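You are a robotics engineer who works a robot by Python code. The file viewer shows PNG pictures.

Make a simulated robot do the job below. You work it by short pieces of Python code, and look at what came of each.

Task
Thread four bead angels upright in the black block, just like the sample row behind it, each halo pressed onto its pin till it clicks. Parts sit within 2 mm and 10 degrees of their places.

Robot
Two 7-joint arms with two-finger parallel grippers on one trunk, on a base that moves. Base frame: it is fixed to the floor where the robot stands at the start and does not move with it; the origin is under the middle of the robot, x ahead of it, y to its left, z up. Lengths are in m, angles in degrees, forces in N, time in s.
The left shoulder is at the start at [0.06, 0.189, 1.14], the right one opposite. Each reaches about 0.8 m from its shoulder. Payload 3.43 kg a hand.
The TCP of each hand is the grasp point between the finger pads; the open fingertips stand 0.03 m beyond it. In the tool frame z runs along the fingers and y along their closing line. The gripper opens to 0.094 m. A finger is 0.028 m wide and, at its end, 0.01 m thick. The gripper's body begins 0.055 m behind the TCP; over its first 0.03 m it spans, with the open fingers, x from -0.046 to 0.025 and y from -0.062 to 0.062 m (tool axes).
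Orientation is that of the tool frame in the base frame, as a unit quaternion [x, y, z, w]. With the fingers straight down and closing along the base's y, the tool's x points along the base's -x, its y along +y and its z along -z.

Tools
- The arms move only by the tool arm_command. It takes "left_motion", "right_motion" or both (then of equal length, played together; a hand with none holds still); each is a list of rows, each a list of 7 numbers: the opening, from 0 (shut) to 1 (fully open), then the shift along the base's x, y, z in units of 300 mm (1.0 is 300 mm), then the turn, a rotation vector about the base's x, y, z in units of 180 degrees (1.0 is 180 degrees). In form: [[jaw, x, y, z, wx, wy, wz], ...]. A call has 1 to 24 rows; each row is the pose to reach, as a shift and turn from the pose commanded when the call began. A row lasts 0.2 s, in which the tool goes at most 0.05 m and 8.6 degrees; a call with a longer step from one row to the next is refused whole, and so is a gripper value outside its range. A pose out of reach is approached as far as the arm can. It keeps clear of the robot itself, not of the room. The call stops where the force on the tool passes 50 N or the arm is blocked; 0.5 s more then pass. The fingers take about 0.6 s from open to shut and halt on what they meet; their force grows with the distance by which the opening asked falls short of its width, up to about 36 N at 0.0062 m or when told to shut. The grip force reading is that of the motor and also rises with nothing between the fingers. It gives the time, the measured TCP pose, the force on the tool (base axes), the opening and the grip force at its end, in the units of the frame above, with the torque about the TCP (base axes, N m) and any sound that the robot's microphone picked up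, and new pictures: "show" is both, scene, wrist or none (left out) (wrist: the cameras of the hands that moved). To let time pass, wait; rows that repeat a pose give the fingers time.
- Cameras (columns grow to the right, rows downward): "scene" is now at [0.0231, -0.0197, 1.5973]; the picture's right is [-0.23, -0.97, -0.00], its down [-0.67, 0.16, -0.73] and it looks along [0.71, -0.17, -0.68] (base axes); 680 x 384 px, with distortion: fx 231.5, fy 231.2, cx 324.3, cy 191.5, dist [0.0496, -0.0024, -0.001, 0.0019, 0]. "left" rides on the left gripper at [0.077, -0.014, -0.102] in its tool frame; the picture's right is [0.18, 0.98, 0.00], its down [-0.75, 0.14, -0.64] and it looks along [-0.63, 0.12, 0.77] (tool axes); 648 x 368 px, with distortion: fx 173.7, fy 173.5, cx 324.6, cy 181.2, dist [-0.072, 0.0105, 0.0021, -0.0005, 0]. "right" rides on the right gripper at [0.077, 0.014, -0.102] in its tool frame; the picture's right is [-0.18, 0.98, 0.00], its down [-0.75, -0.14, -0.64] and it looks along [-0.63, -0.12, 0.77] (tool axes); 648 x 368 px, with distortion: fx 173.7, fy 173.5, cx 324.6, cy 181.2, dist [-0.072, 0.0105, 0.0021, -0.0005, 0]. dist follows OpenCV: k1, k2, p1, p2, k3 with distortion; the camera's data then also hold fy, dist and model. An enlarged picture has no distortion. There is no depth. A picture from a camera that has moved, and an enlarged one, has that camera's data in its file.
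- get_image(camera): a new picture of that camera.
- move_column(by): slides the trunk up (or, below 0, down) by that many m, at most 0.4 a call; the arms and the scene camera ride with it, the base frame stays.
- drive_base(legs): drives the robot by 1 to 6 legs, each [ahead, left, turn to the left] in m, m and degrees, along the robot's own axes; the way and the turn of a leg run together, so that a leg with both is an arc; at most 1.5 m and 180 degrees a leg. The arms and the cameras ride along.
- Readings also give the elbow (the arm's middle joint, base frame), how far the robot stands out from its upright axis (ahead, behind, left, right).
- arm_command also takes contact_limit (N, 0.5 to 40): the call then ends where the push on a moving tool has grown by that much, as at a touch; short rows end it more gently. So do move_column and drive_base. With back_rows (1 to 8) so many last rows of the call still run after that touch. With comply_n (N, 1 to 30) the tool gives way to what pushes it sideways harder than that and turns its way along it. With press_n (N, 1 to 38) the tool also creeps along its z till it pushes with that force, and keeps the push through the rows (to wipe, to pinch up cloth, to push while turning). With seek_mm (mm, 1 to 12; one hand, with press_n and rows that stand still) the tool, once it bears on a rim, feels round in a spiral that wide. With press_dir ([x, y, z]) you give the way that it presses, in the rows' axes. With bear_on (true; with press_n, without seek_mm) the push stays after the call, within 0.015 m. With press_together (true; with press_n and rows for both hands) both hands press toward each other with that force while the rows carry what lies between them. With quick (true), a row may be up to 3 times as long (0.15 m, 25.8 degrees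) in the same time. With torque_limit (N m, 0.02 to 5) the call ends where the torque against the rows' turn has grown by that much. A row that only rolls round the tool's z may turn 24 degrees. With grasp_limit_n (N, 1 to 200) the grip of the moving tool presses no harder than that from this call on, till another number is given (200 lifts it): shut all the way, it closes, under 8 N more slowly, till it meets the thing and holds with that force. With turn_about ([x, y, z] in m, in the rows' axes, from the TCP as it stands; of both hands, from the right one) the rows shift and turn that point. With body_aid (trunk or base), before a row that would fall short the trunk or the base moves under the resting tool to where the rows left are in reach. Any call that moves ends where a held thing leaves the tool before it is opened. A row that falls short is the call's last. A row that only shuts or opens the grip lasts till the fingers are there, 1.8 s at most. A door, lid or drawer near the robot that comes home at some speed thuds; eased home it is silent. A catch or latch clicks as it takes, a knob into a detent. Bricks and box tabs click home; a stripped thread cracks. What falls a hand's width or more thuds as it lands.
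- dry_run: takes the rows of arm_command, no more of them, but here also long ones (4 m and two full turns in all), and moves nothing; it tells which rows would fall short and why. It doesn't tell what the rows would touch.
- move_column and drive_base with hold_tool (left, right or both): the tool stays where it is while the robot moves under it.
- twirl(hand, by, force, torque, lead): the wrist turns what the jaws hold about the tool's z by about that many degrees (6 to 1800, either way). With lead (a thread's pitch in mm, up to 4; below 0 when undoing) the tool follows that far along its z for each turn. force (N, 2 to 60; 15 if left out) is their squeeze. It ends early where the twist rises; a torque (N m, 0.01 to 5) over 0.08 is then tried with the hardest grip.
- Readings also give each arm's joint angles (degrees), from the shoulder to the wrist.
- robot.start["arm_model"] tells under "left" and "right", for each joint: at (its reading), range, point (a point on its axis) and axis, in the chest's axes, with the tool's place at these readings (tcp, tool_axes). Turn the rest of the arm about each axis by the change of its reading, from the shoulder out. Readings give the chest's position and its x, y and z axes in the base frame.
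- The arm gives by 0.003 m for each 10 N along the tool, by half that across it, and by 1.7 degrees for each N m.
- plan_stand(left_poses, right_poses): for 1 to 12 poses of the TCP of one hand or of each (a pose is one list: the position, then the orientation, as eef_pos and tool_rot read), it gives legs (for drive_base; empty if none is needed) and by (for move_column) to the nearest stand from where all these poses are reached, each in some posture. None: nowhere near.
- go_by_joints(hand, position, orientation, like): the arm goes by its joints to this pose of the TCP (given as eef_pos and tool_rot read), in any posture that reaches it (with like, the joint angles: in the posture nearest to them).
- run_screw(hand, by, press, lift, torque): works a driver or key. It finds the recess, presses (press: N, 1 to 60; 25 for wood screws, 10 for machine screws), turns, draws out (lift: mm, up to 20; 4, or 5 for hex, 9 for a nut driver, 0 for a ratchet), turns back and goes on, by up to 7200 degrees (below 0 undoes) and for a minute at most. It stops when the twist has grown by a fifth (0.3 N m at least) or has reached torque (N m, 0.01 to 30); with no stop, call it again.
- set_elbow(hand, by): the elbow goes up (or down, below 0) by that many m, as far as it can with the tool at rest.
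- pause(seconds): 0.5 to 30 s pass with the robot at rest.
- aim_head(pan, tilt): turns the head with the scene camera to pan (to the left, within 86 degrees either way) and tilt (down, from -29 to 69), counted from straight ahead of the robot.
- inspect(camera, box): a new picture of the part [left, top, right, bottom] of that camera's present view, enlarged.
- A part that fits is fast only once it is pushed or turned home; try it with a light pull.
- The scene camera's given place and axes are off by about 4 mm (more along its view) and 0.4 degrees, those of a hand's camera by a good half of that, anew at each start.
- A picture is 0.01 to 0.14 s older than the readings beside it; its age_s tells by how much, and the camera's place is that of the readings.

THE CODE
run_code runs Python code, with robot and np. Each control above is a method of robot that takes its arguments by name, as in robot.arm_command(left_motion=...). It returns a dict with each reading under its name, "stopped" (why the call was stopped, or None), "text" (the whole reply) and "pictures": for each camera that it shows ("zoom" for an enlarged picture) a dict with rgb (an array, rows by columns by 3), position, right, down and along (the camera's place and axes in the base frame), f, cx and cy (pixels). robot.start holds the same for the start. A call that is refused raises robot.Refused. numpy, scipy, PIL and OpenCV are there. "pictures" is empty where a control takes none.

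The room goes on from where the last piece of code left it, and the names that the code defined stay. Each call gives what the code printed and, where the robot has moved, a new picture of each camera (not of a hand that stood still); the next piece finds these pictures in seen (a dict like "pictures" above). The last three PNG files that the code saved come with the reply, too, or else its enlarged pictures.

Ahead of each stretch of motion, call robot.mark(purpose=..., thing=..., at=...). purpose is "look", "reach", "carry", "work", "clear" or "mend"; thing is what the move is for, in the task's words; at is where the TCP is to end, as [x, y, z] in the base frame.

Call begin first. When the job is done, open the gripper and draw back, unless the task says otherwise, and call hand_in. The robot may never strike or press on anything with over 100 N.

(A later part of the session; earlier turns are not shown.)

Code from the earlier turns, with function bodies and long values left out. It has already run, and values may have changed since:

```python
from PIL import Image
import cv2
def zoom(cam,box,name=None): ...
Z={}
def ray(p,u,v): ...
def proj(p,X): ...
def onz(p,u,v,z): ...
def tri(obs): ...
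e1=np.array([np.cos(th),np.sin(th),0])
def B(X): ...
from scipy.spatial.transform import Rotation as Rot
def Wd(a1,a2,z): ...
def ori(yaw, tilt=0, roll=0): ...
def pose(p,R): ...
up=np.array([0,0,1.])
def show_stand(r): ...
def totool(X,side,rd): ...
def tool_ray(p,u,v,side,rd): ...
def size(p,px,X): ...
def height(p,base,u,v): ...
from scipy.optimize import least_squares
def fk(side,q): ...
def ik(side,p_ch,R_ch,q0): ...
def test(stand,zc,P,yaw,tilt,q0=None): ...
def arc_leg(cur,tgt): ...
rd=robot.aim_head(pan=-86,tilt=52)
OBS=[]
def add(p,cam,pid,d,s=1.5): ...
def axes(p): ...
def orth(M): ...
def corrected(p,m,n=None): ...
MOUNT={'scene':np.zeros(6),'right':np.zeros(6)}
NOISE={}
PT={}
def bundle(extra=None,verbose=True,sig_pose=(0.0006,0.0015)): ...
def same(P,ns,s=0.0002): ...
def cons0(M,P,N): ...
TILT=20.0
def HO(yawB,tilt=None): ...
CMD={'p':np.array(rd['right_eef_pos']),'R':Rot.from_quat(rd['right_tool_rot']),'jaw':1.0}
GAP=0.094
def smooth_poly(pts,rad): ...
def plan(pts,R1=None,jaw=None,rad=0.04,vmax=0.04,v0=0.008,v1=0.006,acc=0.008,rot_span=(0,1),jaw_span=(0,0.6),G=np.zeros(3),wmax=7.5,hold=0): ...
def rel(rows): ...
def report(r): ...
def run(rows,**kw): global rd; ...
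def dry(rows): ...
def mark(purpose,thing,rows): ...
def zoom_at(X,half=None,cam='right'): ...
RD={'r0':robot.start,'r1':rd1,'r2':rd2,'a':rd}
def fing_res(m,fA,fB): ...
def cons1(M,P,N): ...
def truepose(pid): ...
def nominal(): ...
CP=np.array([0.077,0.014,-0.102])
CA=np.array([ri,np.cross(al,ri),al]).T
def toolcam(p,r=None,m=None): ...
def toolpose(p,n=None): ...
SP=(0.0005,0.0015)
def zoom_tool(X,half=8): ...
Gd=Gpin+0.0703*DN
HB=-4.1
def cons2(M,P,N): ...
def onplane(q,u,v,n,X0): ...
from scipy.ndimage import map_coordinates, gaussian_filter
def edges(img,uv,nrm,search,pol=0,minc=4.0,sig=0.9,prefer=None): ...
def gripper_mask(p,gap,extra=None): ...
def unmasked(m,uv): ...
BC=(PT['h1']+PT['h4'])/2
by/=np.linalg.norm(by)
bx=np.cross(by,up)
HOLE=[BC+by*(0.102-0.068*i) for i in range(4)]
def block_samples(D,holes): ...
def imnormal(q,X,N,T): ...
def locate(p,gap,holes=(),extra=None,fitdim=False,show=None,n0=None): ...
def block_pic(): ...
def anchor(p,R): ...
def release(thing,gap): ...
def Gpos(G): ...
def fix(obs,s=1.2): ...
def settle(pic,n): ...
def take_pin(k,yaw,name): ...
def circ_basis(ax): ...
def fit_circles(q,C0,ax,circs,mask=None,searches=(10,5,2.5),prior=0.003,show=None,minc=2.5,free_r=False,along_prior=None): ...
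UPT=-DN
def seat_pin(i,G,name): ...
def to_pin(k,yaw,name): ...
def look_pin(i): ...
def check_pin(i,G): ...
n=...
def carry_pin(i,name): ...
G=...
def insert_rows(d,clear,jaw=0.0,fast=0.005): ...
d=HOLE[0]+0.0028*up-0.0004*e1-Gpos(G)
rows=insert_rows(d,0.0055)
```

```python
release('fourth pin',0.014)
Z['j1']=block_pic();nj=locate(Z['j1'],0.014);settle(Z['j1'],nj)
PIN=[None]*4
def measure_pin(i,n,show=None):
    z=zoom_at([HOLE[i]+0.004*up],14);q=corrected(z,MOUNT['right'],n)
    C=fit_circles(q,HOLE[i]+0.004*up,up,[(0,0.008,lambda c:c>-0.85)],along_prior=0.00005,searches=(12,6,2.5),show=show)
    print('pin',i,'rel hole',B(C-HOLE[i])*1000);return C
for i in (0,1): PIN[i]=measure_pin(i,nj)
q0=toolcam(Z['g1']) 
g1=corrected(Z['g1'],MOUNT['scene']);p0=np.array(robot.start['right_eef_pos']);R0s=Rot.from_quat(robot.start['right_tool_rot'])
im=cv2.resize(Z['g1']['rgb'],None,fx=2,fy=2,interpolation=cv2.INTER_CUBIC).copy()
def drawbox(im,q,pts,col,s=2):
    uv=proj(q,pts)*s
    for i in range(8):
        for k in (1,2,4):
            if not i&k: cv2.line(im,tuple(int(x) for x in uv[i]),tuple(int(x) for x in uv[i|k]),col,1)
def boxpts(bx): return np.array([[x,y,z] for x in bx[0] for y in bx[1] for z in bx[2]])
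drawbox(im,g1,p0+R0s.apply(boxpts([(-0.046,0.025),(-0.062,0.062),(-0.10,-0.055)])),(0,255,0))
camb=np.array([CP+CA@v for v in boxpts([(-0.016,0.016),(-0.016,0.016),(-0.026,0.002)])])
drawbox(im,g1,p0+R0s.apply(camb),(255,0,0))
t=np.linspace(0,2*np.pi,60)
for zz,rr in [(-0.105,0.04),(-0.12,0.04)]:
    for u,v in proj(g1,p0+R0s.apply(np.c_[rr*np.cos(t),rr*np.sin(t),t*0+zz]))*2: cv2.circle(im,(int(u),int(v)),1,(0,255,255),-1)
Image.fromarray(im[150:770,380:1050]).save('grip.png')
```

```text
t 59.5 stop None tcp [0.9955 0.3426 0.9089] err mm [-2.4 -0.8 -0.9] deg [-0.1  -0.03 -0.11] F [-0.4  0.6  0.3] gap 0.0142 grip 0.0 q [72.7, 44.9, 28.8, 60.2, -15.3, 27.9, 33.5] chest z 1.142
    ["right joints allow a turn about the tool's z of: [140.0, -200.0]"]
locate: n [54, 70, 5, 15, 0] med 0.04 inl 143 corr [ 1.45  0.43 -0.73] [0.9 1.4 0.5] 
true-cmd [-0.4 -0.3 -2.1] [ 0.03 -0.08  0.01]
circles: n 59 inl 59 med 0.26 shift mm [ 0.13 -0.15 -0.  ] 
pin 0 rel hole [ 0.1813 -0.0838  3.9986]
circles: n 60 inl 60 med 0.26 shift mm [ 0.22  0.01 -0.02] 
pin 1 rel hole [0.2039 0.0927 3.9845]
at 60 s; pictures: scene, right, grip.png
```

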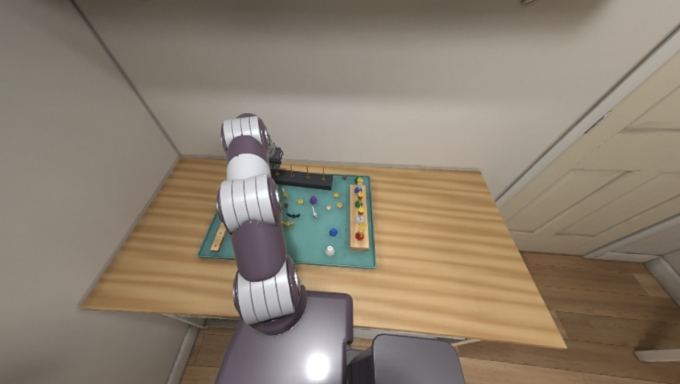

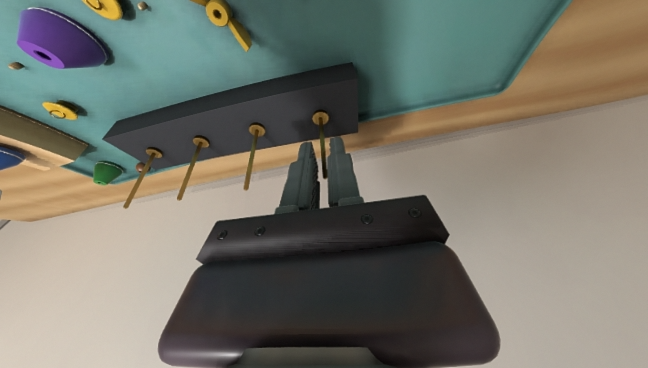

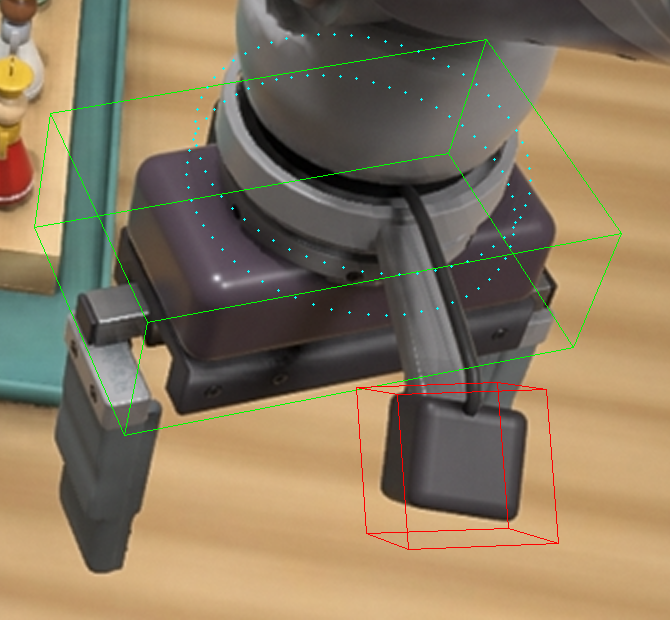

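```python
bundle(cons2,sig_pose=SP)
print('block shift',B((PT['h1']+PT['h4'])/2-BC)*1000)
for k in ['red','blue','white','green','gold1','light1','halo1']: print(k,B(PT[k]))
ZM=BC[2]-0.030;print('mat',ZM)
def frame(t):
    t=np.radians(t);return np.array([-np.cos(t),0,np.sin(t)]),np.array([-np.sin(t),0,-np.cos(t)])
CORNER=np.array([0.0137,0,0.030])
def Gat(fwd,dz,tilt=TILT):
    """tool point that lies fwd ahead of the low fingertip corner and dz above it"""
    F,U=frame(tilt);return CORNER+fwd*F+dz*U
Gc=Gat(0.005,0.0)
def base_of(k): return np.r_[PT[k][:2],ZM]
def go_over(target,G,R1,gap,name,lift,zc,rad=(0.03,0.05),via=(),jaw_span=(0.15,0.55),rot_span=(0.1,0.75),go=True):
    g0=Gpos(G);pts=[g0+lift*up]+list(via)+[np.r_[target[:2],zc],target]
    rr=[rad[0]]+[0.08]*len(via)+[rad[1]]
    rows=plan(pts,R1,jaw=gap/GAP,G=G,rad=rr,v0=0.008,v1=0.004,acc=0.007,rot_span=rot_span,jaw_span=jaw_span)
    if go: mark('reach',name,rows); run(rows)
    return rows
rows=go_over(base_of('red')+0.007*up,Gc,HO(28),0.047,'red skirt',0.068,0.93,rad=(0.03,0.07),go=False);dry(rows)
for j,p_,R_ in rows: print(np.round(j*GAP,3),B(p_+R_.apply(Gc)))
```

```text
rms 0.36837033711581296 []
{'scene': array([-1.9,  1.7, -7.6,  1.2, -1.3, -0.9]), 'right': array([ 1.3, -0.6, -3.1, -3.1, -0.3,  1.2])}
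block shift [-0.0232 -0.0401  0.1522]
red [0.8344 0.4305 0.8365]
blue [0.7485 0.0842 0.8365]
white [0.6752 0.0936 0.8365]
green [ 1.0106 -0.0117  0.8365]
gold1 [0.9081 0.2942 0.8167]
light1 [0.7935 0.3863 0.821 ]
halo1 [0.859  0.5021 0.8146]
mat 0.8040680782477663
13 rows; every row is in reach
0.014 [1.     0.3429 0.8858]
0.014 [1.     0.3429 0.9034]
0.015 [0.9979 0.3441 0.9273]
0.022 [0.9755 0.3559 0.9408]
0.031 [0.9428 0.3732 0.9384]
0.041 [0.9086 0.3912 0.9357]
0.047 [0.8748 0.4091 0.9305]
0.047 [0.8469 0.4239 0.9096]
0.047 [0.8357 0.4298 0.8791]
0.047 [0.8344 0.4305 0.8523]
0.047 [0.8344 0.4305 0.832 ]
0.047 [0.8344 0.4305 0.8182]
0.047 [0.8344 0.4305 0.8111]
at 60 s; pictures: scene
```

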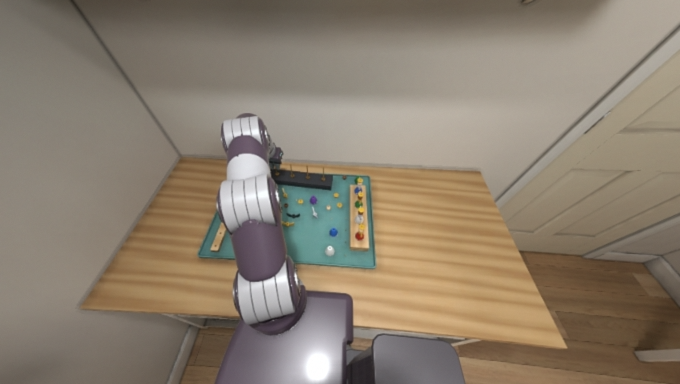

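```python
mark('reach','red skirt',rows); run(rows)
Z['k1']=zoom_tool([Gc+0.035*UPT,Gc-0.02*UPT],16)
Z['k2']=zoom('right',[60,60,300,220])
```

```text
t 62.5 stop None tcp [0.8309 0.4295 0.8449] err mm [-1.4  0.2  1. ] deg [-0.3   0.05 -0.27] F [ 0.7 -0.4 -0.2] gap 0.0473 grip 0.1 q [57.9, 25.6, 56.3, 74.2, -22.8, 4.4, 26.7] chest z 1.142
    ["right joints allow a turn about the tool's z of: [160.0, -340.0]"]
at 62 s; pictures: scene, right, 170_zoom.png, 171_zoom.png
```

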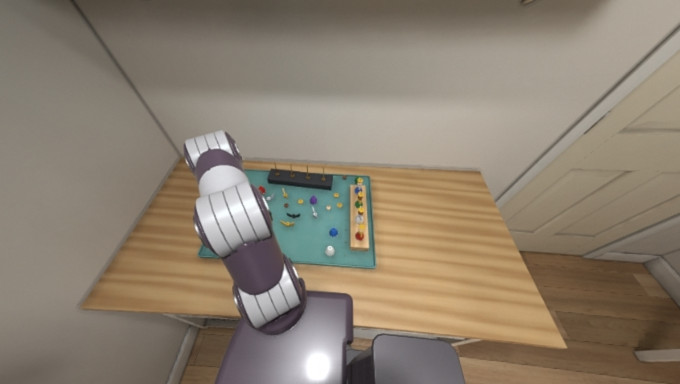

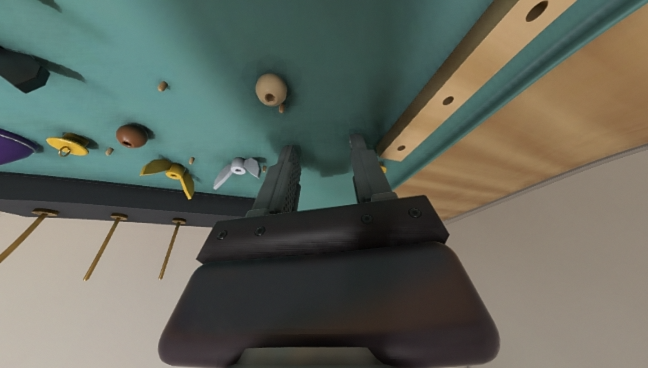

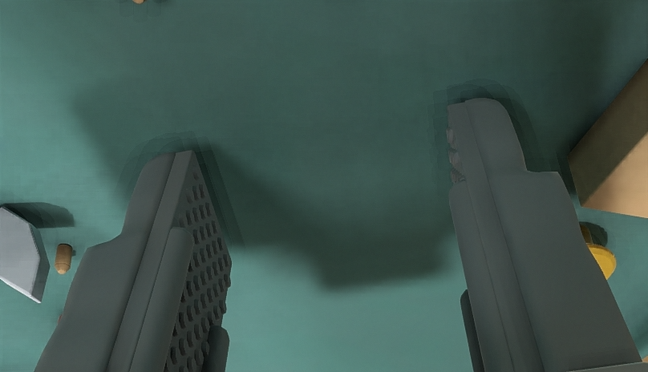

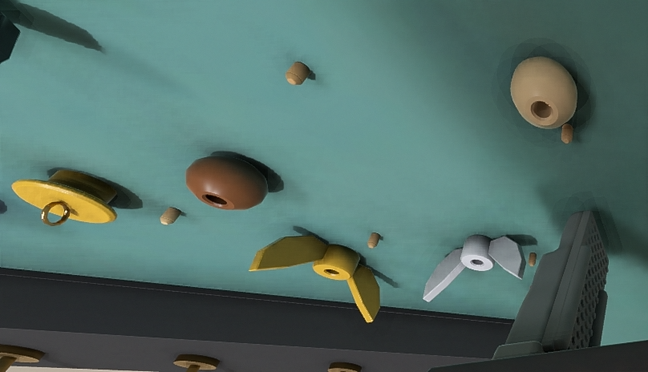

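```python
print(rd['text'])
Z['k3']=zoom('scene',[235,168,300,210])
Z['k4']=zoom('right',[240,150,400,225])
```

```text
clock: 62.5
left_eef_pos: [0.3742, 0.4329, 1.0923]
left_tool_rot: [-0.551, 0.835, 0.001, -0.001]
left_contact_force: [0.7, 0.1, 0.1]
left_moment: [0.0, 0.0, 0.03]
left_finger_gap: 0.0939
left_finger_force: 0.1
left_joint angles: [-16.2, 9.1, 14.0, 103.3, 0.0, 53.6, 16.2]
left_elbow: [0.2231, 0.249, 1.4321]
right_eef_pos: [0.9327, 0.0707, 0.8449]
right_tool_rot: [-0.041, 0.984, 0.005, 0.172]
right_contact_force: [0.5, -0.6, -0.2]
right_moment: [0.02, 0.0, 0.02]
right_finger_gap: 0.0473
right_finger_force: 0.1
right_joint angles: [57.9, 25.6, 56.3, 74.2, -22.8, 4.4, 26.7]
right_elbow: [0.7216, 0.0444, 1.2701]
right joints allow a turn about the tool's z of: [160.0, -340.0]
trunk travel left (down, up): [-0.714, 0.276]
robot x, y, heading: [0.2943, 0.0283, 66.9]
stands out: [0.453, 0.26, 0.269, 0.603]
chest position: [0.2987, 0.0274, 1.142]
chest axes: [[0.3916, 0.9201, -0.001], [-0.9201, 0.3916, 0.0014], [0.0017, 0.0004, 1.0]]
head pan, tilt: [-85.9, 52.1]
at 62 s; pictures: 173_zoom.png, 174_zoom.png
```

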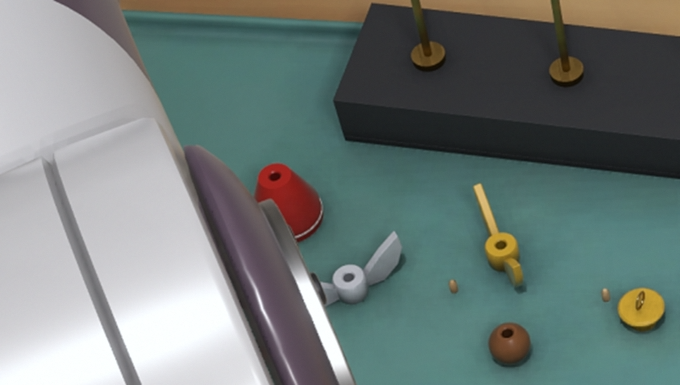

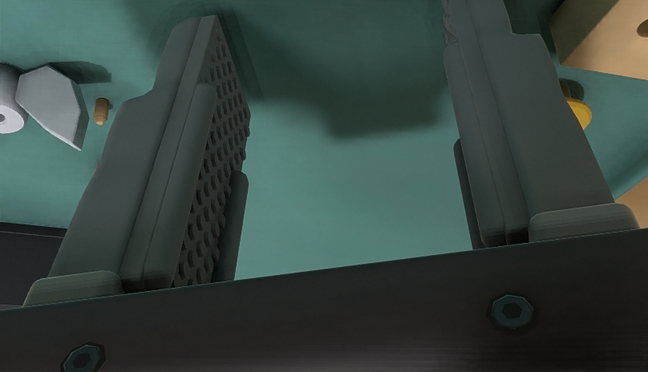

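```python
import os,glob
print(sorted(os.listdir('.'))[-60:])
k3=corrected(Z['k3'],MOUNT['scene'],NOISE['s2'])
X=onz(k3,275,176,0.8365);print('red top',B(X),'f',k3['f'],'top dia',size(k3,27,X))
print('base would project at',proj(k3,np.r_[X[:2],ZM+0.003]),'r px',0.016*k3['f']/((X-k3['position'])@k3['along']))
for k in ['silver1','gold1','dark1','halo2']: print(k,proj(k3,PT[k]))
print('pins',proj(k3,HOLE[0]+0.004*up),proj(k3,HOLE[1]+0.004*up))
```

```text
['.link', '.mark', '.new', '.shown', 'cf.png', 'd1.png', 'enh.png', 'grip.png', 'loc.png', 'now.json', 'pics', 'printed.txt', 'st_left.png', 'st_right.png', 'st_scene.png']
red top [0.9249 0.3989 0.8365] f 2119.8 top dia 0.012364974056621998
base would project at [288.5857 215.4799] r px 34.9373963925662
silver1 [347.9199 277.2424]
gold1 [500.5472 244.3903]
dark1 [507.2198 331.9461]
halo2 [640.6643 305.7862]
pins [428.5781  53.3758] [567.3152  68.8769]
at 62 s; pictures: none, as the robot has not moved
```

```python
fs=sorted(os.listdir('pics'));print([f for f in fs if f.endswith('png')][-45:])
Xn=np.r_[X[:2],ZM]
for k in ['i1','j1']:
    p_=Z[k];print(k,B(p_['position']))
full=dict(robot.start['pictures']['right'])
for k in ['j1','i1']:
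    q=dict(full);q.update({a_:Z[k][a_] for a_ in ['position','right','down','along']})
    print(k,'new place',proj(q,np.array([Xn,Xn+0.032*up])),'old place',proj(q,np.array([base_of('red'),PT['red']])))
```

```text
['136_zoom.png', '137_left.png', '137_right.png', '137_scene.png', '140_right.png', '141_zoom.png', '142_right.png', '143_zoom.png', '144_left.png', '144_right.png', '144_scene.png', '147_right.png', '148_zoom.png', '149_right.png', '150_zoom.png', '151_left.png', '151_right.png', '151_scene.png', '153_right.png', '154_zoom.png', '155_right.png', '156_zoom.png', '157_left.png', '157_right.png', '157_scene.png', '159_right.png', '160_zoom.png', '161_right.png', '162_zoom.png', '163_right.png', '164_zoom.png', '165_left.png', '165_right.png', '165_scene.png', '167_left.png', '167_right.png', '167_scene.png', '169_right.png', '170_zoom.png', '171_zoom.png', '172_left.png', '172_right.png', '172_scene.png', '173_zoom.png', '174_zoom.png']
i1 [0.7179 0.442  1.0044]
j1 [0.8898 0.3636 0.9776]
j1 new place [[368.9904 -15.7374]
 [380.3398  -4.6888]] old place [[   5265.3592  -22642.623 ]
 [ 219955.3883 -820683.4691]]
i1 new place [[218.8494 123.3644]
 [212.3658 139.8643]] old place [[253.6247  73.9146]
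 [248.078   90.3119]]
at 62 s; pictures: none, as the robot has not moved
```

```python
PT['red_old']=PT['red'].copy()
OBS[:]=[(o[0],o[1],o[2],'red_old' if o[3]=='red' else o[3])+o[4:] for o in OBS]
def cons2(M,P,N):
    r=cons1(M,P,N)+same(P,['red_old','blue'])
    r+=list((P['h1']-2*P['h2']+P['h3'])/0.0001)+list((P['h2']-2*P['h3']+P['h4'])/0.0001)
    r+=[(np.linalg.norm(P['h1']-P['h4'])-0.204)/0.0003,(np.linalg.norm(P['p1b']-P['p4b'])-0.15)/0.0003]
    return r
PT['red']=X.copy()
RD['k']=rd
add(Z['k2'],'right','k',{'light1':(541,110),'silver1':(477,262),'gold1':(331,272),'dark1':(213,200),'g1N':(252,269),'g1F':(371,320),'s1R':(427,300)})
g0=Gpos(Gc);t=base_of('red')+0.046*up
rows=plan([g0+0.058*up,t+0.012*up,t],HO(22),G=Gc,rad=[0.03,0.012],v0=0.006,v1=0.004,acc=0.006)
mark('mend','red skirt',rows); run(rows)
Z['l1']=zoom_at([base_of('red'),PT['red']],22)
Z['l2']=block_pic()
```

```text
t 64.7 stop None tcp [0.9196 0.3983 0.8833] err mm [-3.1  0.3  0.4] deg [-0.28  0.21  0.04] F [0.6 0.4 0.4] gap 0.0473 grip 0.1 q [66.8, 37.2, 35.3, 73.8, -2.1, 13.9, 3.0] chest z 1.142
    ["right joints allow a turn about the tool's z of: [170.0, -170.0]"]
at 65 s; pictures: scene, right, 177_zoom.png, 179_zoom.png
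```

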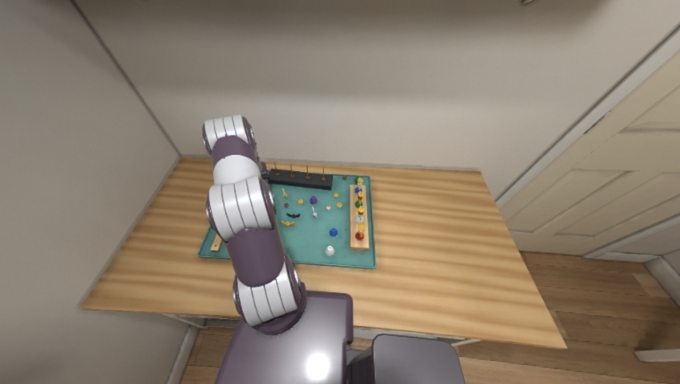

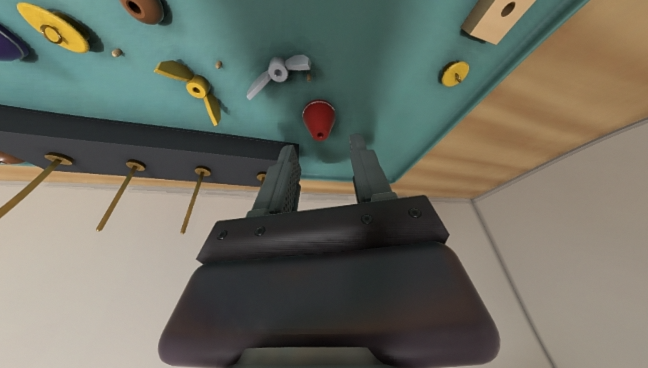

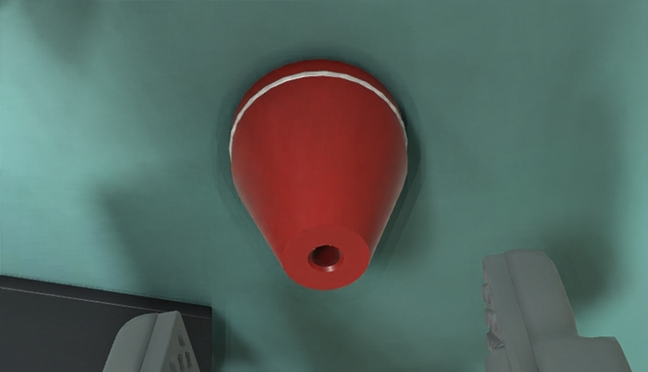

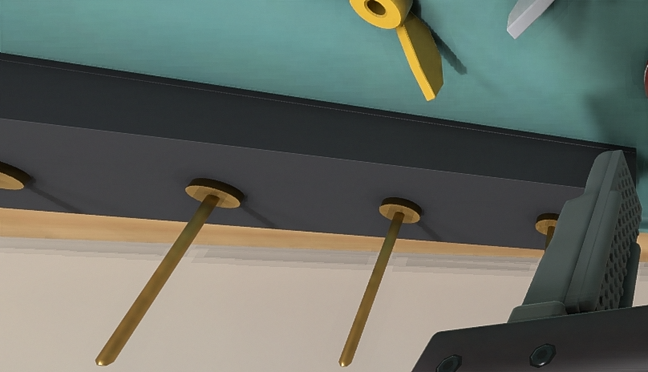

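```python
nl=locate(Z['l2'],0.047,show='loc.png');settle(Z['l2'],nl)
q=corrected(Z['l1'],MOUNT['right'],nl)
Ct=onz(q,324,256,ZM+0.032);print(B(Ct))
C0=np.r_[Ct[:2],ZM]
CONE=[(0.032,0.0065,lambda c:c<0.0),(0.0,0.016,lambda c:c>0.35),(0.032,0.0026,lambda c:c>0.0)]
C=fit_circles(q,C0,up,CONE,along_prior=0.00002,free_r=True,show='cf.png',searches=(6,4,2.5));print(B(C))
```

```text
locate: n [53, 45, 0, 0, 0] med 0.04 inl 98 corr [ 0.74  0.03 -0.28] [-1.   1.8  1. ] 
true-cmd [-0.   0.3 -1.6] [-0.21  0.23 -0.06]
[0.9259 0.3983 0.8361]
circles: n 93 inl 86 med 0.19 shift mm [ 0.56  0.1  -0.  ] ('dr', array([ 0.97, -0.68,  0.38]))
[0.9264 0.3987 0.8041]
at 65 s; pictures: loc.png, cf.png
```

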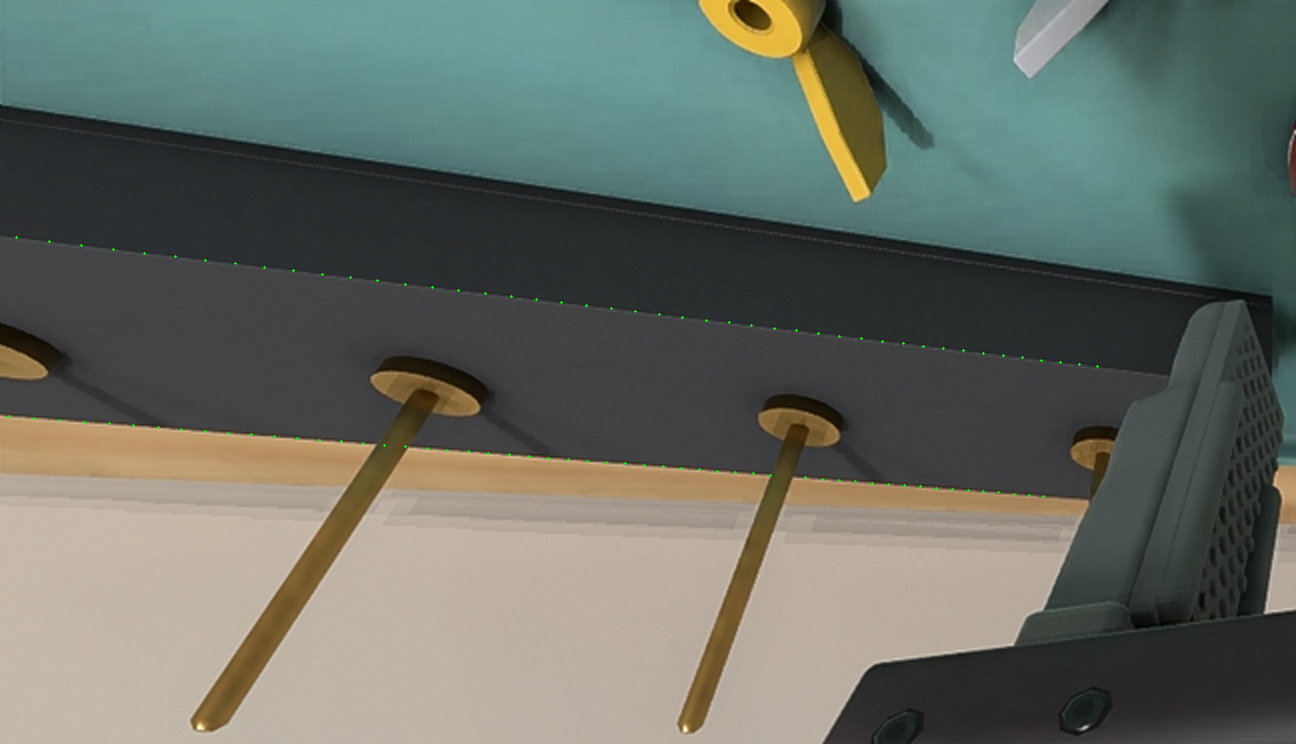

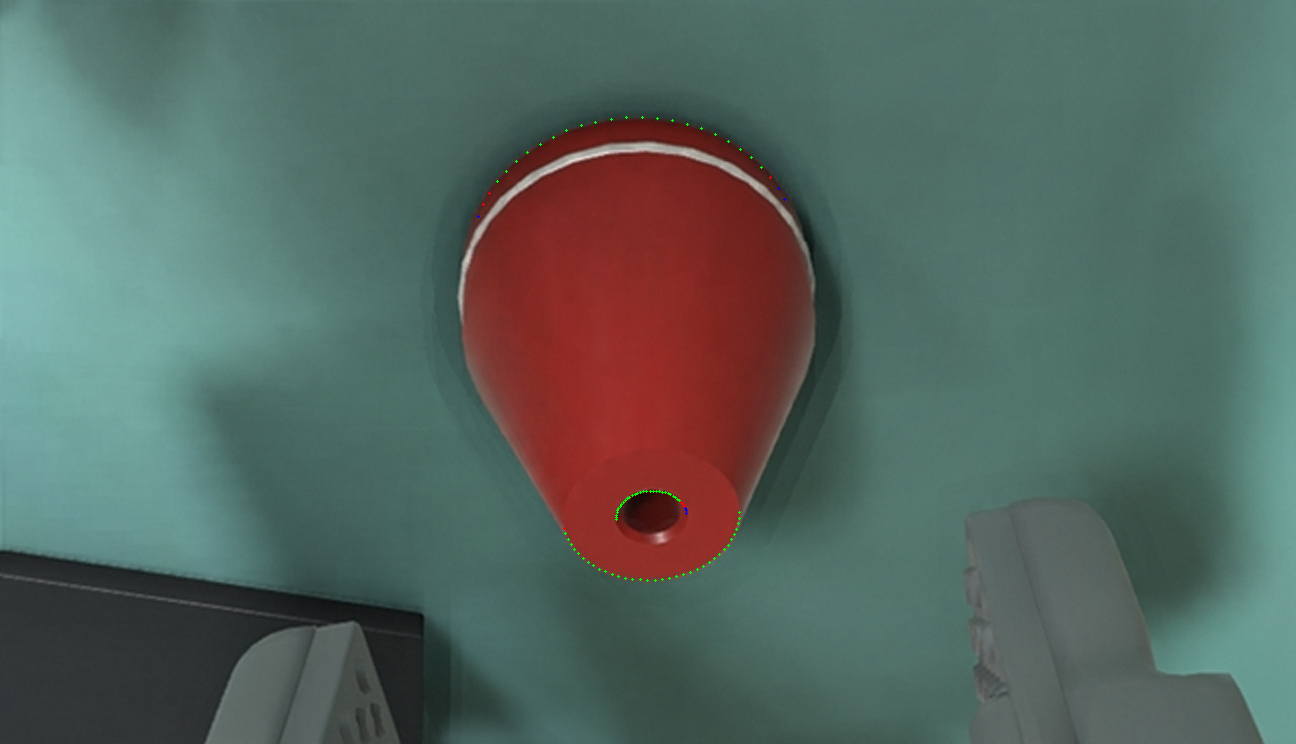

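```python
q2=corrected(Z['l2'],MOUNT['right'],nl)
g=Z['l2']['rgb'].astype(float).mean(2)
for hgt in [0.028]:
    Xs=np.array([BC-0.032*bx+t*by-hgt*up for t in np.linspace(0.0,0.12,12)])
    uv,n=imnormal(q2,Xs,np.tile(-up,(12,1)),np.tile(by,(12,1)));off,ok,st=edges(g,uv,n,8,1,2)
    print([round(float(onplane(q2,*(u_+o_*n_),bx,Xs[0])[2]-BC[2]),4) for u_,o_,n_ in zip(uv,off,n)])
# band ridge
img=q['rgb'].astype(float)[...,1:].mean(2)
def ridge(img,uv,n,se):
    ts=np.arange(-se,se+.01,0.25);P=uv[:,None]+ts[None,:,None]*n[:,None];pr=map_coordinates(gaussian_filter(img,1.0),[P[...,1],P[...,0]],order=3)
    return ts[pr.argmax(1)]
view=q['position']-C;view[2]=0;view/=np.linalg.norm(view);side=np.cross(up,view)
ang=np.radians(np.linspace(-85,85,35));Nn=np.cos(ang)[:,None]*view+np.sin(ang)[:,None]*side
uv,n=imnormal(q,C+0.005*up+0.016*Nn,Nn,np.cross(up,Nn));tg=uv+ridge(img,uv,n,6)[:,None]*n
s=least_squares(lambda x:((proj(q,C+x[0]*up+x[1]*Nn+x[2]*side)-tg)*n).sum(1),[0.005,0.016,0],x_scale=0.001,loss='cauchy');print('band h,r,side',s.x,np.abs(s.fun).mean())
for Hc in [0.030,0.031,0.032,0.033]:
    for zb in [ZM,ZM+0.002]:
        print(Hc,zb);fit_circles(q,np.r_[C[:2],zb],up,[(Hc,0.0075,lambda c:c<0.0),(0.0,0.016,lambda c:c>0.5),(Hc,0.003,lambda c:c>0.2)],along_prior=0.00002,free_r=True,searches=(7,4,2.5))
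```

```text
[-0.0293, -0.0292, -0.0293, -0.0292, -0.0292, -0.0292, -0.0292, -0.0292, -0.0292, -0.0292, -0.0291, -0.0291]
band h,r,side [ 0.0053  0.0161 -0.    ] 0.12551465335873843
0.03 0.8040680782477663
circles: n 91 inl 84 med 0.31 shift mm [ 1.61 -0.25  0.  ] ('dr', array([ 0.31,  0.73, -0.27]))
0.03 0.8060680782477663
circles: n 91 inl 88 med 0.23 shift mm [-0.21  0.03  0.  ] ('dr', array([ 0.1 ,  0.25, -0.21]))
0.031 0.8040680782477663
circles: n 91 inl 87 med 0.14 shift mm [ 0.84 -0.14  0.  ] ('dr', array([ 0.12,  0.05, -0.12]))
0.031 0.8060680782477663
circles: n 90 inl 86 med 0.15 shift mm [-1.03  0.18 -0.  ] ('dr', array([-0.06, -0.45, -0.1 ]))
0.032 0.8040680782477663
circles: n 90 inl 83 med 0.18 shift mm [-0.04  0.01 -0.  ] ('dr', array([-0.01, -0.71, -0.06]))
0.032 0.8060680782477663
circles: n 88 inl 79 med 0.19 shift mm [-2.02  0.34 -0.  ] ('dr', array([-0.11, -1.37, -0.15]))
0.033 0.8040680782477663
circles: n 86 inl 78 med 0.16 shift mm [-1.04  0.17 -0.  ] ('dr', array([-0.05, -1.7 , -0.11]))
0.033 0.8060680782477663
circles: n 63 inl 57 med 0.14 shift mm [-2.97  0.52 -0.  ] ('dr', array([-0.18, -2.35, -4.09]))
at 65 s; pictures: none, as the robot has not moved
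```

```python
ZM=BC[2]-0.0293
CONE=[(0.031,0.0075,lambda c:c<0.0),(0.0,0.016,lambda c:c>0.4),(0.031,0.003,lambda c:c>0.2)]
C=fit_circles(q,np.r_[C[:2],ZM],up,CONE,along_prior=0.0001,searches=(6,4,2.5));print(B(C))
def descend_grip(target,G,name,grip,gap=None,over=0.0008,limit=3):
    d=target-over*up-Gpos(G);print('offset',B(d)*1000)
    j=CMD['jaw'];g0=CMD['p'].copy();D=-d[2];n=max(3,int(np.ceil(D/0.005)))
    rows=[(j if gap is None else j+(gap/GAP-j)*min(1,1.3*(k/n)),g0+d*[1,1,0]*min(1,3*k/n if n<6 else k/2)-D*k/n*up,CMD['R']) for k in range(1,n+1)]
    rows.append((0.0,rows[-1][1],rows[-1][2]))
    mark('reach',name,rows); return run(rows,contact_limit=limit,back_rows=1,grasp_limit_n=grip)
descend_grip(C,Gc,'red skirt',12)
Z['m1']=zoom_tool([Gc+0.035*UPT,Gc-0.02*UPT],16)
Gk=fit_circles(toolcam(Z['m1']),Gc,UPT,CONE,searches=(20,10,5,2.5),show='cf.png');print(Gk,Gc)
```

```text
circles: n 91 inl 88 med 0.12 shift mm [ 0.37 -0.05 -0.07] 
[0.9268 0.3987 0.8047]
offset [  2.0769  -0.3166 -44.6014]
t 68.4 stop None tcp [0.9214 0.3966 0.8407] err mm [-3.3 -1.3  3.9] deg [-0.05 -0.13  0.21] F [ 0.2 -1.4  0.8] gap 0.0313 grip 10.6 q [66.9, 43.8, 36.1, 69.9, -3.5, 10.4, 4.4] chest z 1.142
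    ["right joints allow a turn about the tool's z of: [170.0, -170.0]"]
circles: n 63 inl 44 med 0.53 shift mm [-7.49 -1.44 10.2 ] 
[ 0.0015 -0.0014  0.0419] [0.009  0.     0.0317]
at 68 s; pictures: scene, right, cf.png
```

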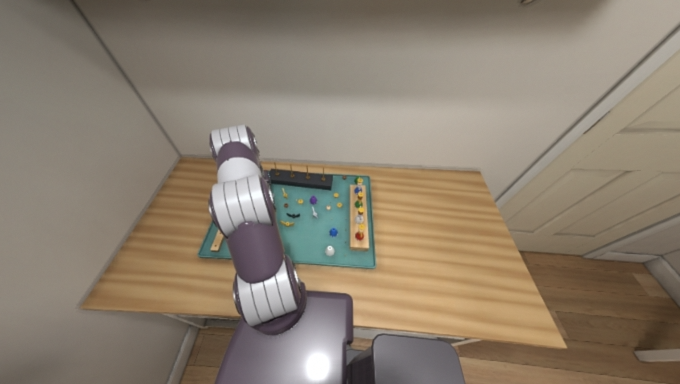

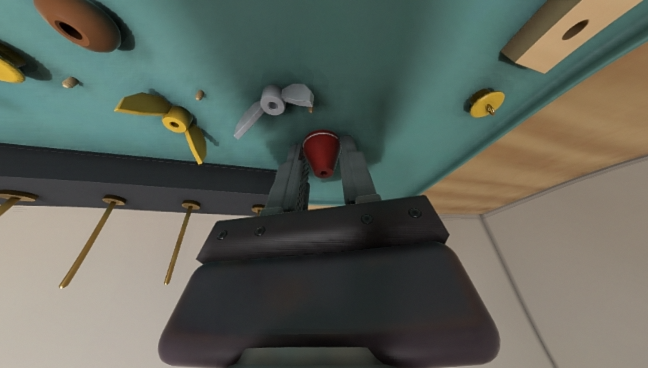

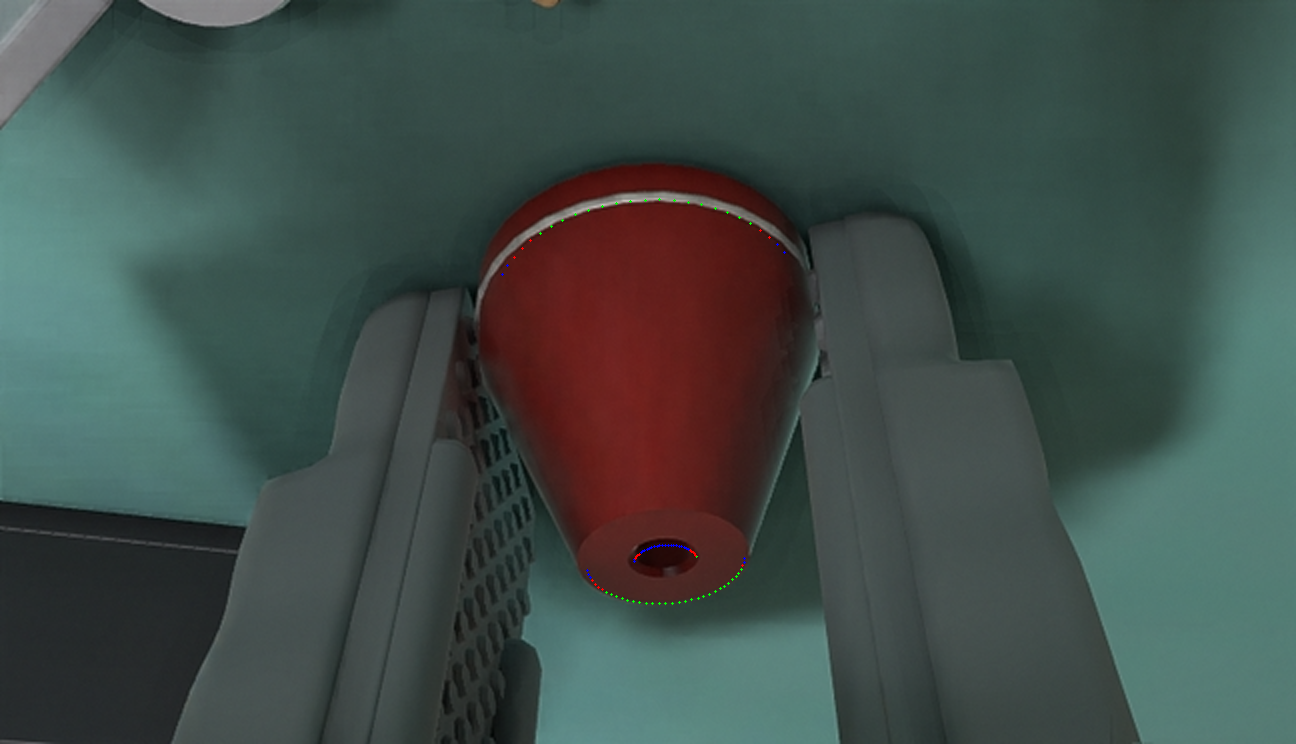

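```python
def held_cone(z,uv,U=UPT,G0=None,show='cf.png'):
    G0=Gc if G0 is None else G0
    q=toolcam(z);best=None
    T=onplane(q,uv[0],uv[1],U,G0+0.030*U)
    return fit_circles(q,T-0.031*U,U,CONE,searches=(5,3.5,2.5),show=show,minc=1.5)
Gk=held_cone(Z['m1'],(332,278));F_,U_=frame(TILT);print(Gk,'fwd of corner',(Gk-CORNER)@F_,'above corner',(Gk-CORNER)@U_)
Z['m2']=block_pic();nm=locate(Z['m2'],0.031);p,R=toolpose(Z['m2'],nm);print('true-cmd',B(p-CMD['p'])*1000,'corner above mat',(p+R.apply(CORNER))[2]-ZM,'cone base',B(p+R.apply(Gk)))
```

```text
circles: n 94 inl 94 med 0.12 shift mm [-0.05 -0.11 -0.1 ] 
[ 0.009  -0.0002  0.0327] fwd of corner 0.0053290791863195635 above corner -0.0008921997861594252
locate: n [34, 39, 0, 0, 0] med 0.06 inl 73 corr [ 0.63  0.   -0.26] [1.5 1.8 0. ] 
true-cmd [-1.2468 -1.1385  2.3337] corner above mat 0.00148544233983261 cone base [0.9259 0.3976 0.8053]
at 68 s; pictures: cf.png
```

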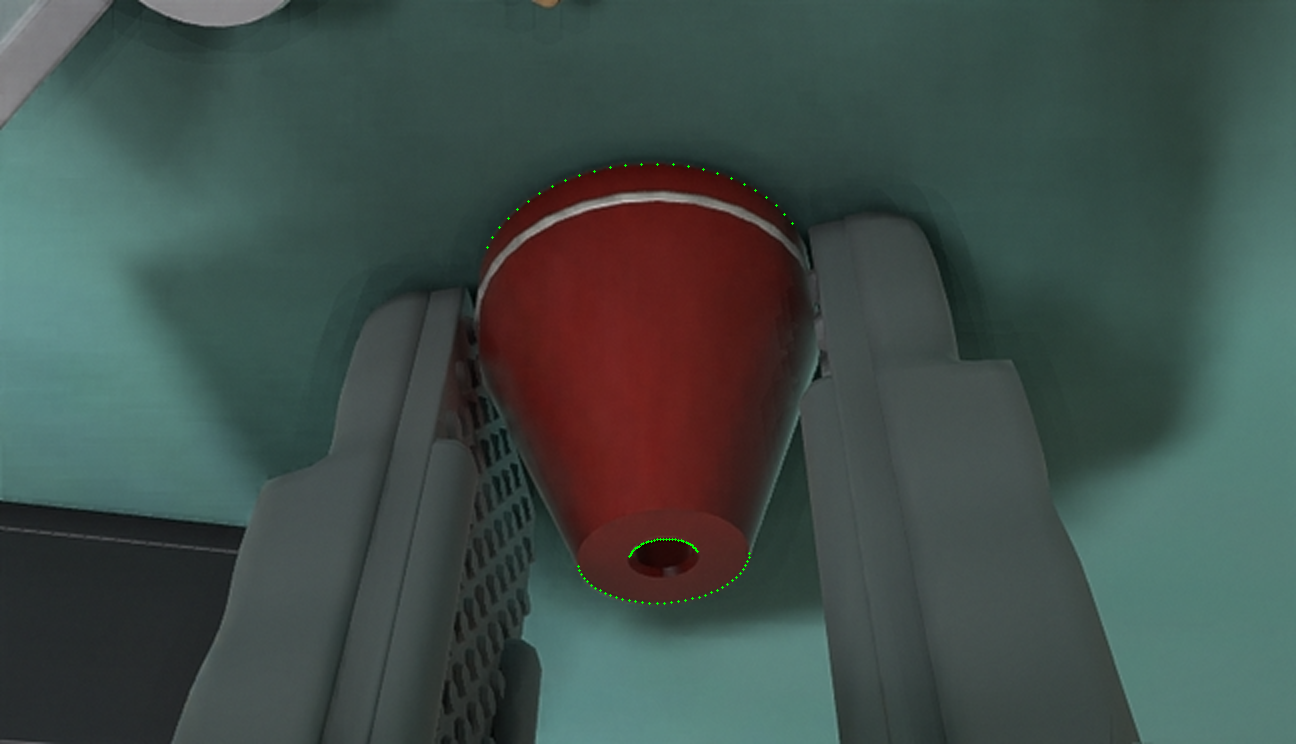

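```python
settle(Z['m2'],nm)
ZT=BC[2]+0.0745
def carry_to(i,G,name,yaw=None,tilt=None,R1=None,hover=0.007,zc=None,rad=(0.07,0.022),via=(),rot_span=(0.15,0.8),go=True):
    g0=Gpos(G);zc=ZT+0.036 if zc is None else zc;h=HOLE[i]
    R1=HO(HB if yaw is None else yaw,tilt) if R1 is None else R1
    rows=plan([np.r_[g0[:2],zc]]+list(via)+[np.r_[h[:2],zc],np.r_[h[:2],ZT+hover]],R1,G=G,rad=[rad[0]]+[0.08]*len(via)+[rad[1]],vmax=0.035,v0=0.006,v1=0.003,acc=0.006,rot_span=rot_span)
    if go: mark('carry',name,rows); run(rows)
    return rows
def look_thread(i,G,gap,r=0.017,hgt=0.032,U=UPT):
    pic=block_pic();n=locate(pic,gap,extra=[[(G[0]-0.03,G[0]+r),(-r,r),(G[2]-hgt-0.01,G[2]+0.008)]]);settle(pic,n)
    return n
carry_to(3,Gk,'red skirt')
n=look_thread(3,Gk,0.031)
PIN[3]=measure_pin(3,n,'pin.png')
Z['n1']=zoom_tool([Gc+0.035*UPT,Gc-0.085*UPT],10)
Z['n2']=zoom_tool([Gc+0.035*UPT,Gc-0.02*UPT],16)
Gk2=fit_circles(toolcam(Z['n2']),Gk,UPT,CONE,searches=(5,3.5,2.5),show='cf.png',minc=1.5)
print('pin - skirt',B(PIN[3]+0.0705*up-Gpos(Gk2))*1000)
Image.fromarray(Z['n1']['rgb']).save('n1.png')
```

```text
true-cmd [-1.2 -1.1  2.3] [-0.04 -0.02  0.04]
t 72.1 stop None tcp [0.984  0.1408 0.95  ] err mm [-1.6  0.8  0.7] deg [ 0.08 -0.11  0.12] F [ 0.7 -0.1  0.1] gap 0.0313 grip 10.6 q [96.8, 34.5, 29.3, 71.3, 2.5, 24.7, -4.9] chest z 1.1415
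    ["right joints allow a turn about the tool's z of: [170.0, -160.0]"]
locate: n [57, 70, 19, 20, 0] med 0.04 inl 162 corr [ 0.3   1.95 -0.36] [ 0.2 -0.4  1.8] 
true-cmd [0.8 1.2 0.8] [ 0.08 -0.25  0.1 ]
circles: n 59 inl 59 med 0.17 shift mm [ 0.74 -0.16 -0.  ] 
pin 3 rel hole [0.7432 0.1448 3.9999]
circles: n 93 inl 90 med 0.11 shift mm [-0.07 -0.02  0.1 ] 
pin - skirt [-0.3049 -1.0553 -7.7639]
at 72 s; pictures: scene, right, pin.png, cf.png, n1.png
```

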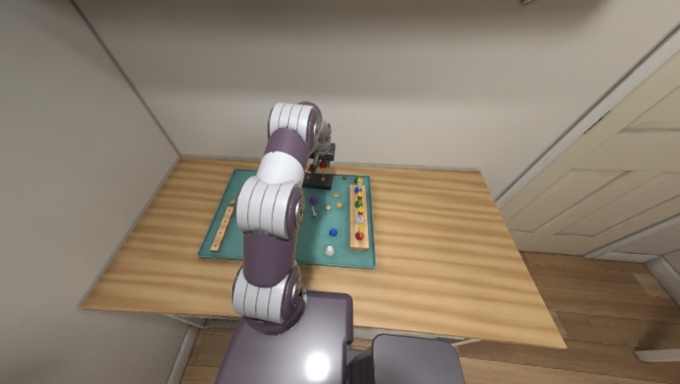

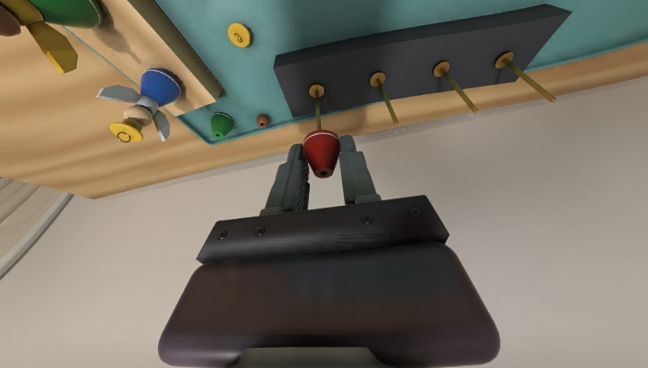

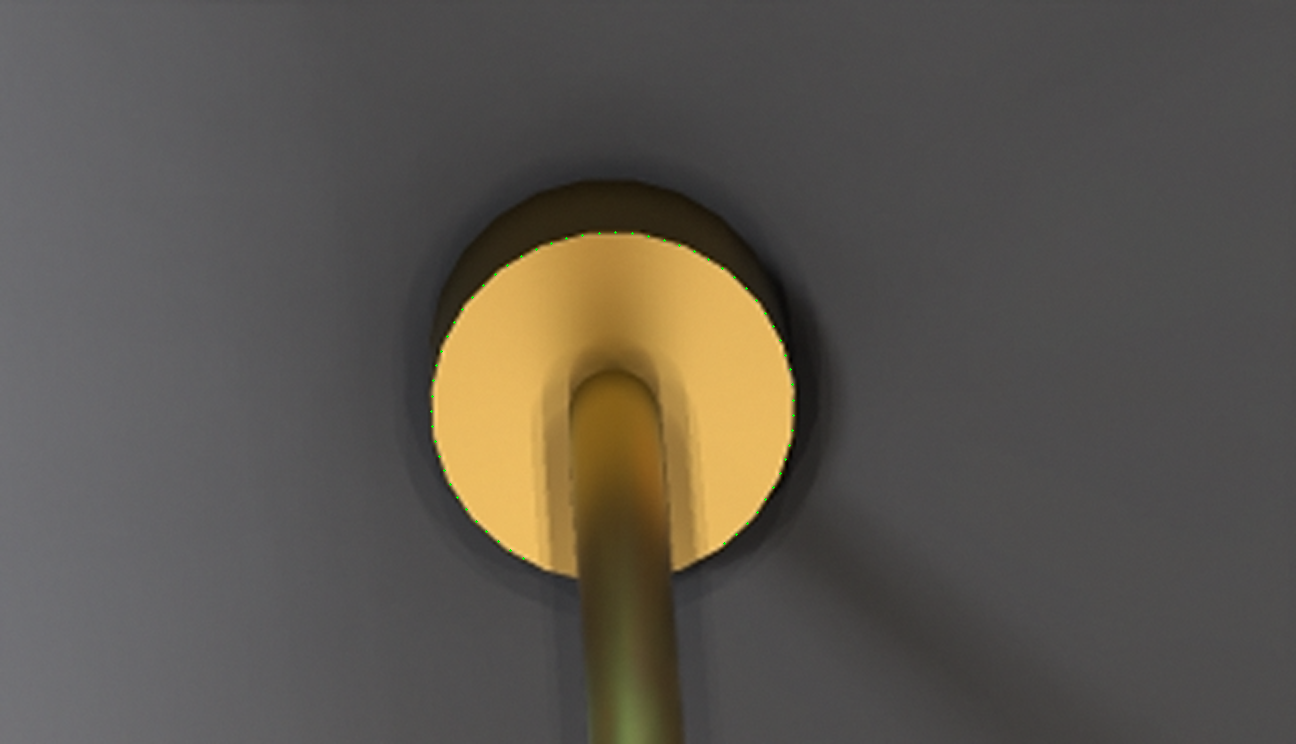

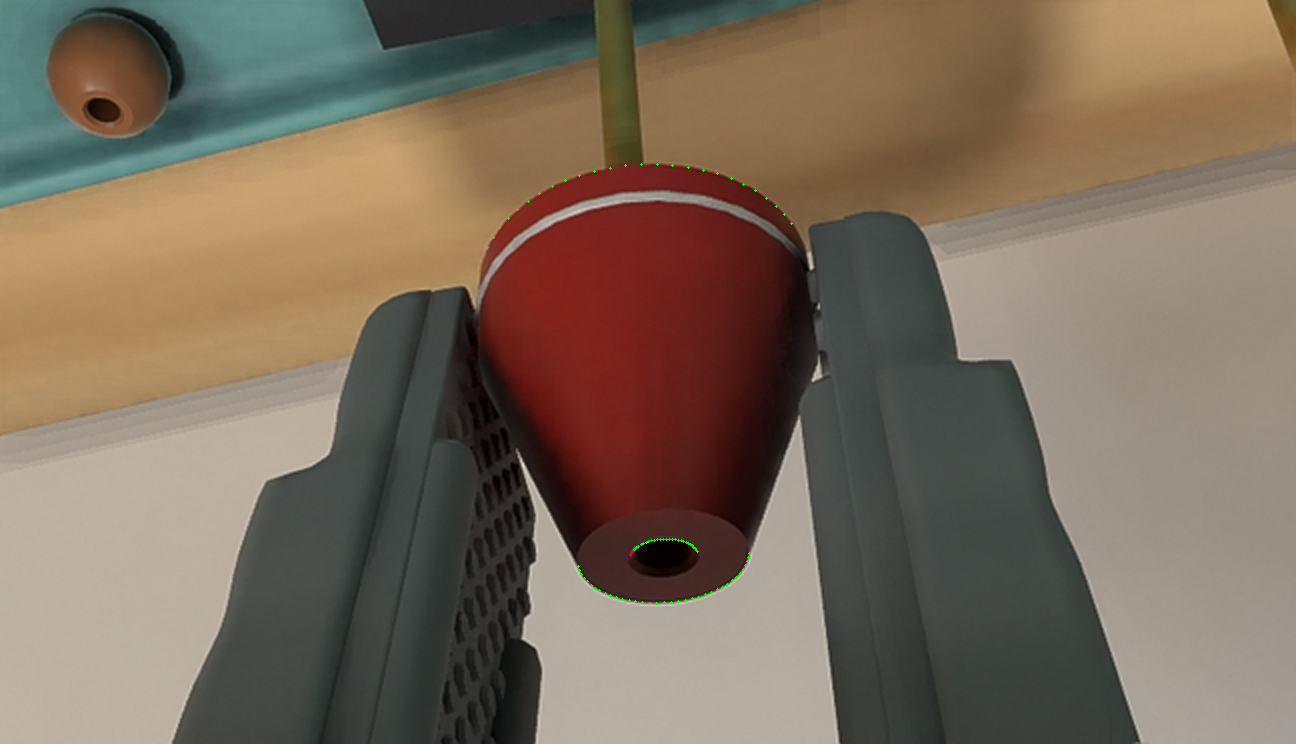

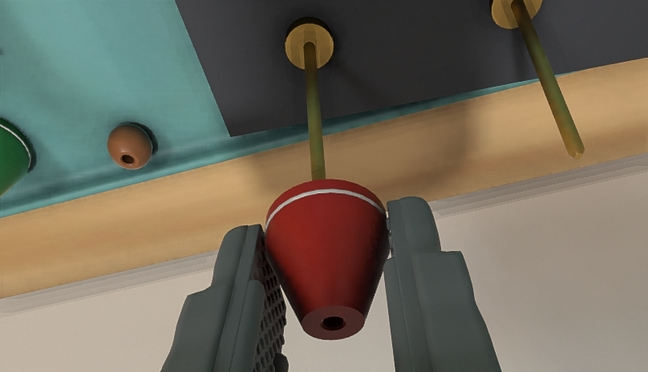

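```python
def thread(i,G,seat,name,bias=-0.0004,over=0.001,limit=4):
    tip=PIN[i]+0.0705*up;g=Gpos(G);clear=g[2]-tip[2]
    d=np.r_[PIN[i][:2],seat-over]+bias*e1-g
    rows=insert_rows(d,clear);print(len(rows),'rows',B(d)*1000)
    mark('carry',name,rows); return run(rows,contact_limit=limit)
ZD=BC[2]+0.004
thread(3,Gk2,ZD,'red skirt')
n=look_thread(3,Gk2,0.031)
Z['o1']=zoom_tool([Gc+0.07*UPT,Gc-0.02*UPT],12)
Gk3=fit_circles(toolcam(Z['o1']),Gk2,UPT,CONE,searches=(5,3.5,2.5),minc=1.5)
print('skirt - hole',B(Gpos(Gk3)-HOLE[3])*1000)
```

```text
19 rows [ -0.7049  -1.0553 -79.2638]
t 76.7 stop stopped in row 19 (right hand): the force on the tool changed by as much as was asked; the commanded pose now lies on the row's line, as far along as the tool got tcp [0.9838 0.1397 0.8736] err mm [0. 0. 0.] deg [0.   0.14 0.02] F [ 0.   1.  -0.1] gap 0.0313 grip 10.4 q [96.9, 43.7, 32.0, 67.3, 3.8, 16.8, -6.4] chest z 1.1414
    ["right joints allow a turn about the tool's z of: [170.0, -160.0]", "stopped in row 19 (right hand): the force on the tool changed by as much as was asked; the commanded pose now lies on the row's line, as far along as the tool got"]
locate: n [47, 58, 5, 13, 0] med 0.08 inl 123 corr [ 0.37  0.11 -0.09] [-0.6 -0.9  1.8] 
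true-cmd [ 2.3  0.  -0.7] [-0.01  0.01  0.05]
circles: n 89 inl 84 med 0.1 shift mm [ 0.12  0.08 -0.34] 
skirt - hole [ 0.5118 -0.0949  5.2979]
at 77 s; pictures: scene, right, 199_zoom.png, 201_zoom.png
```

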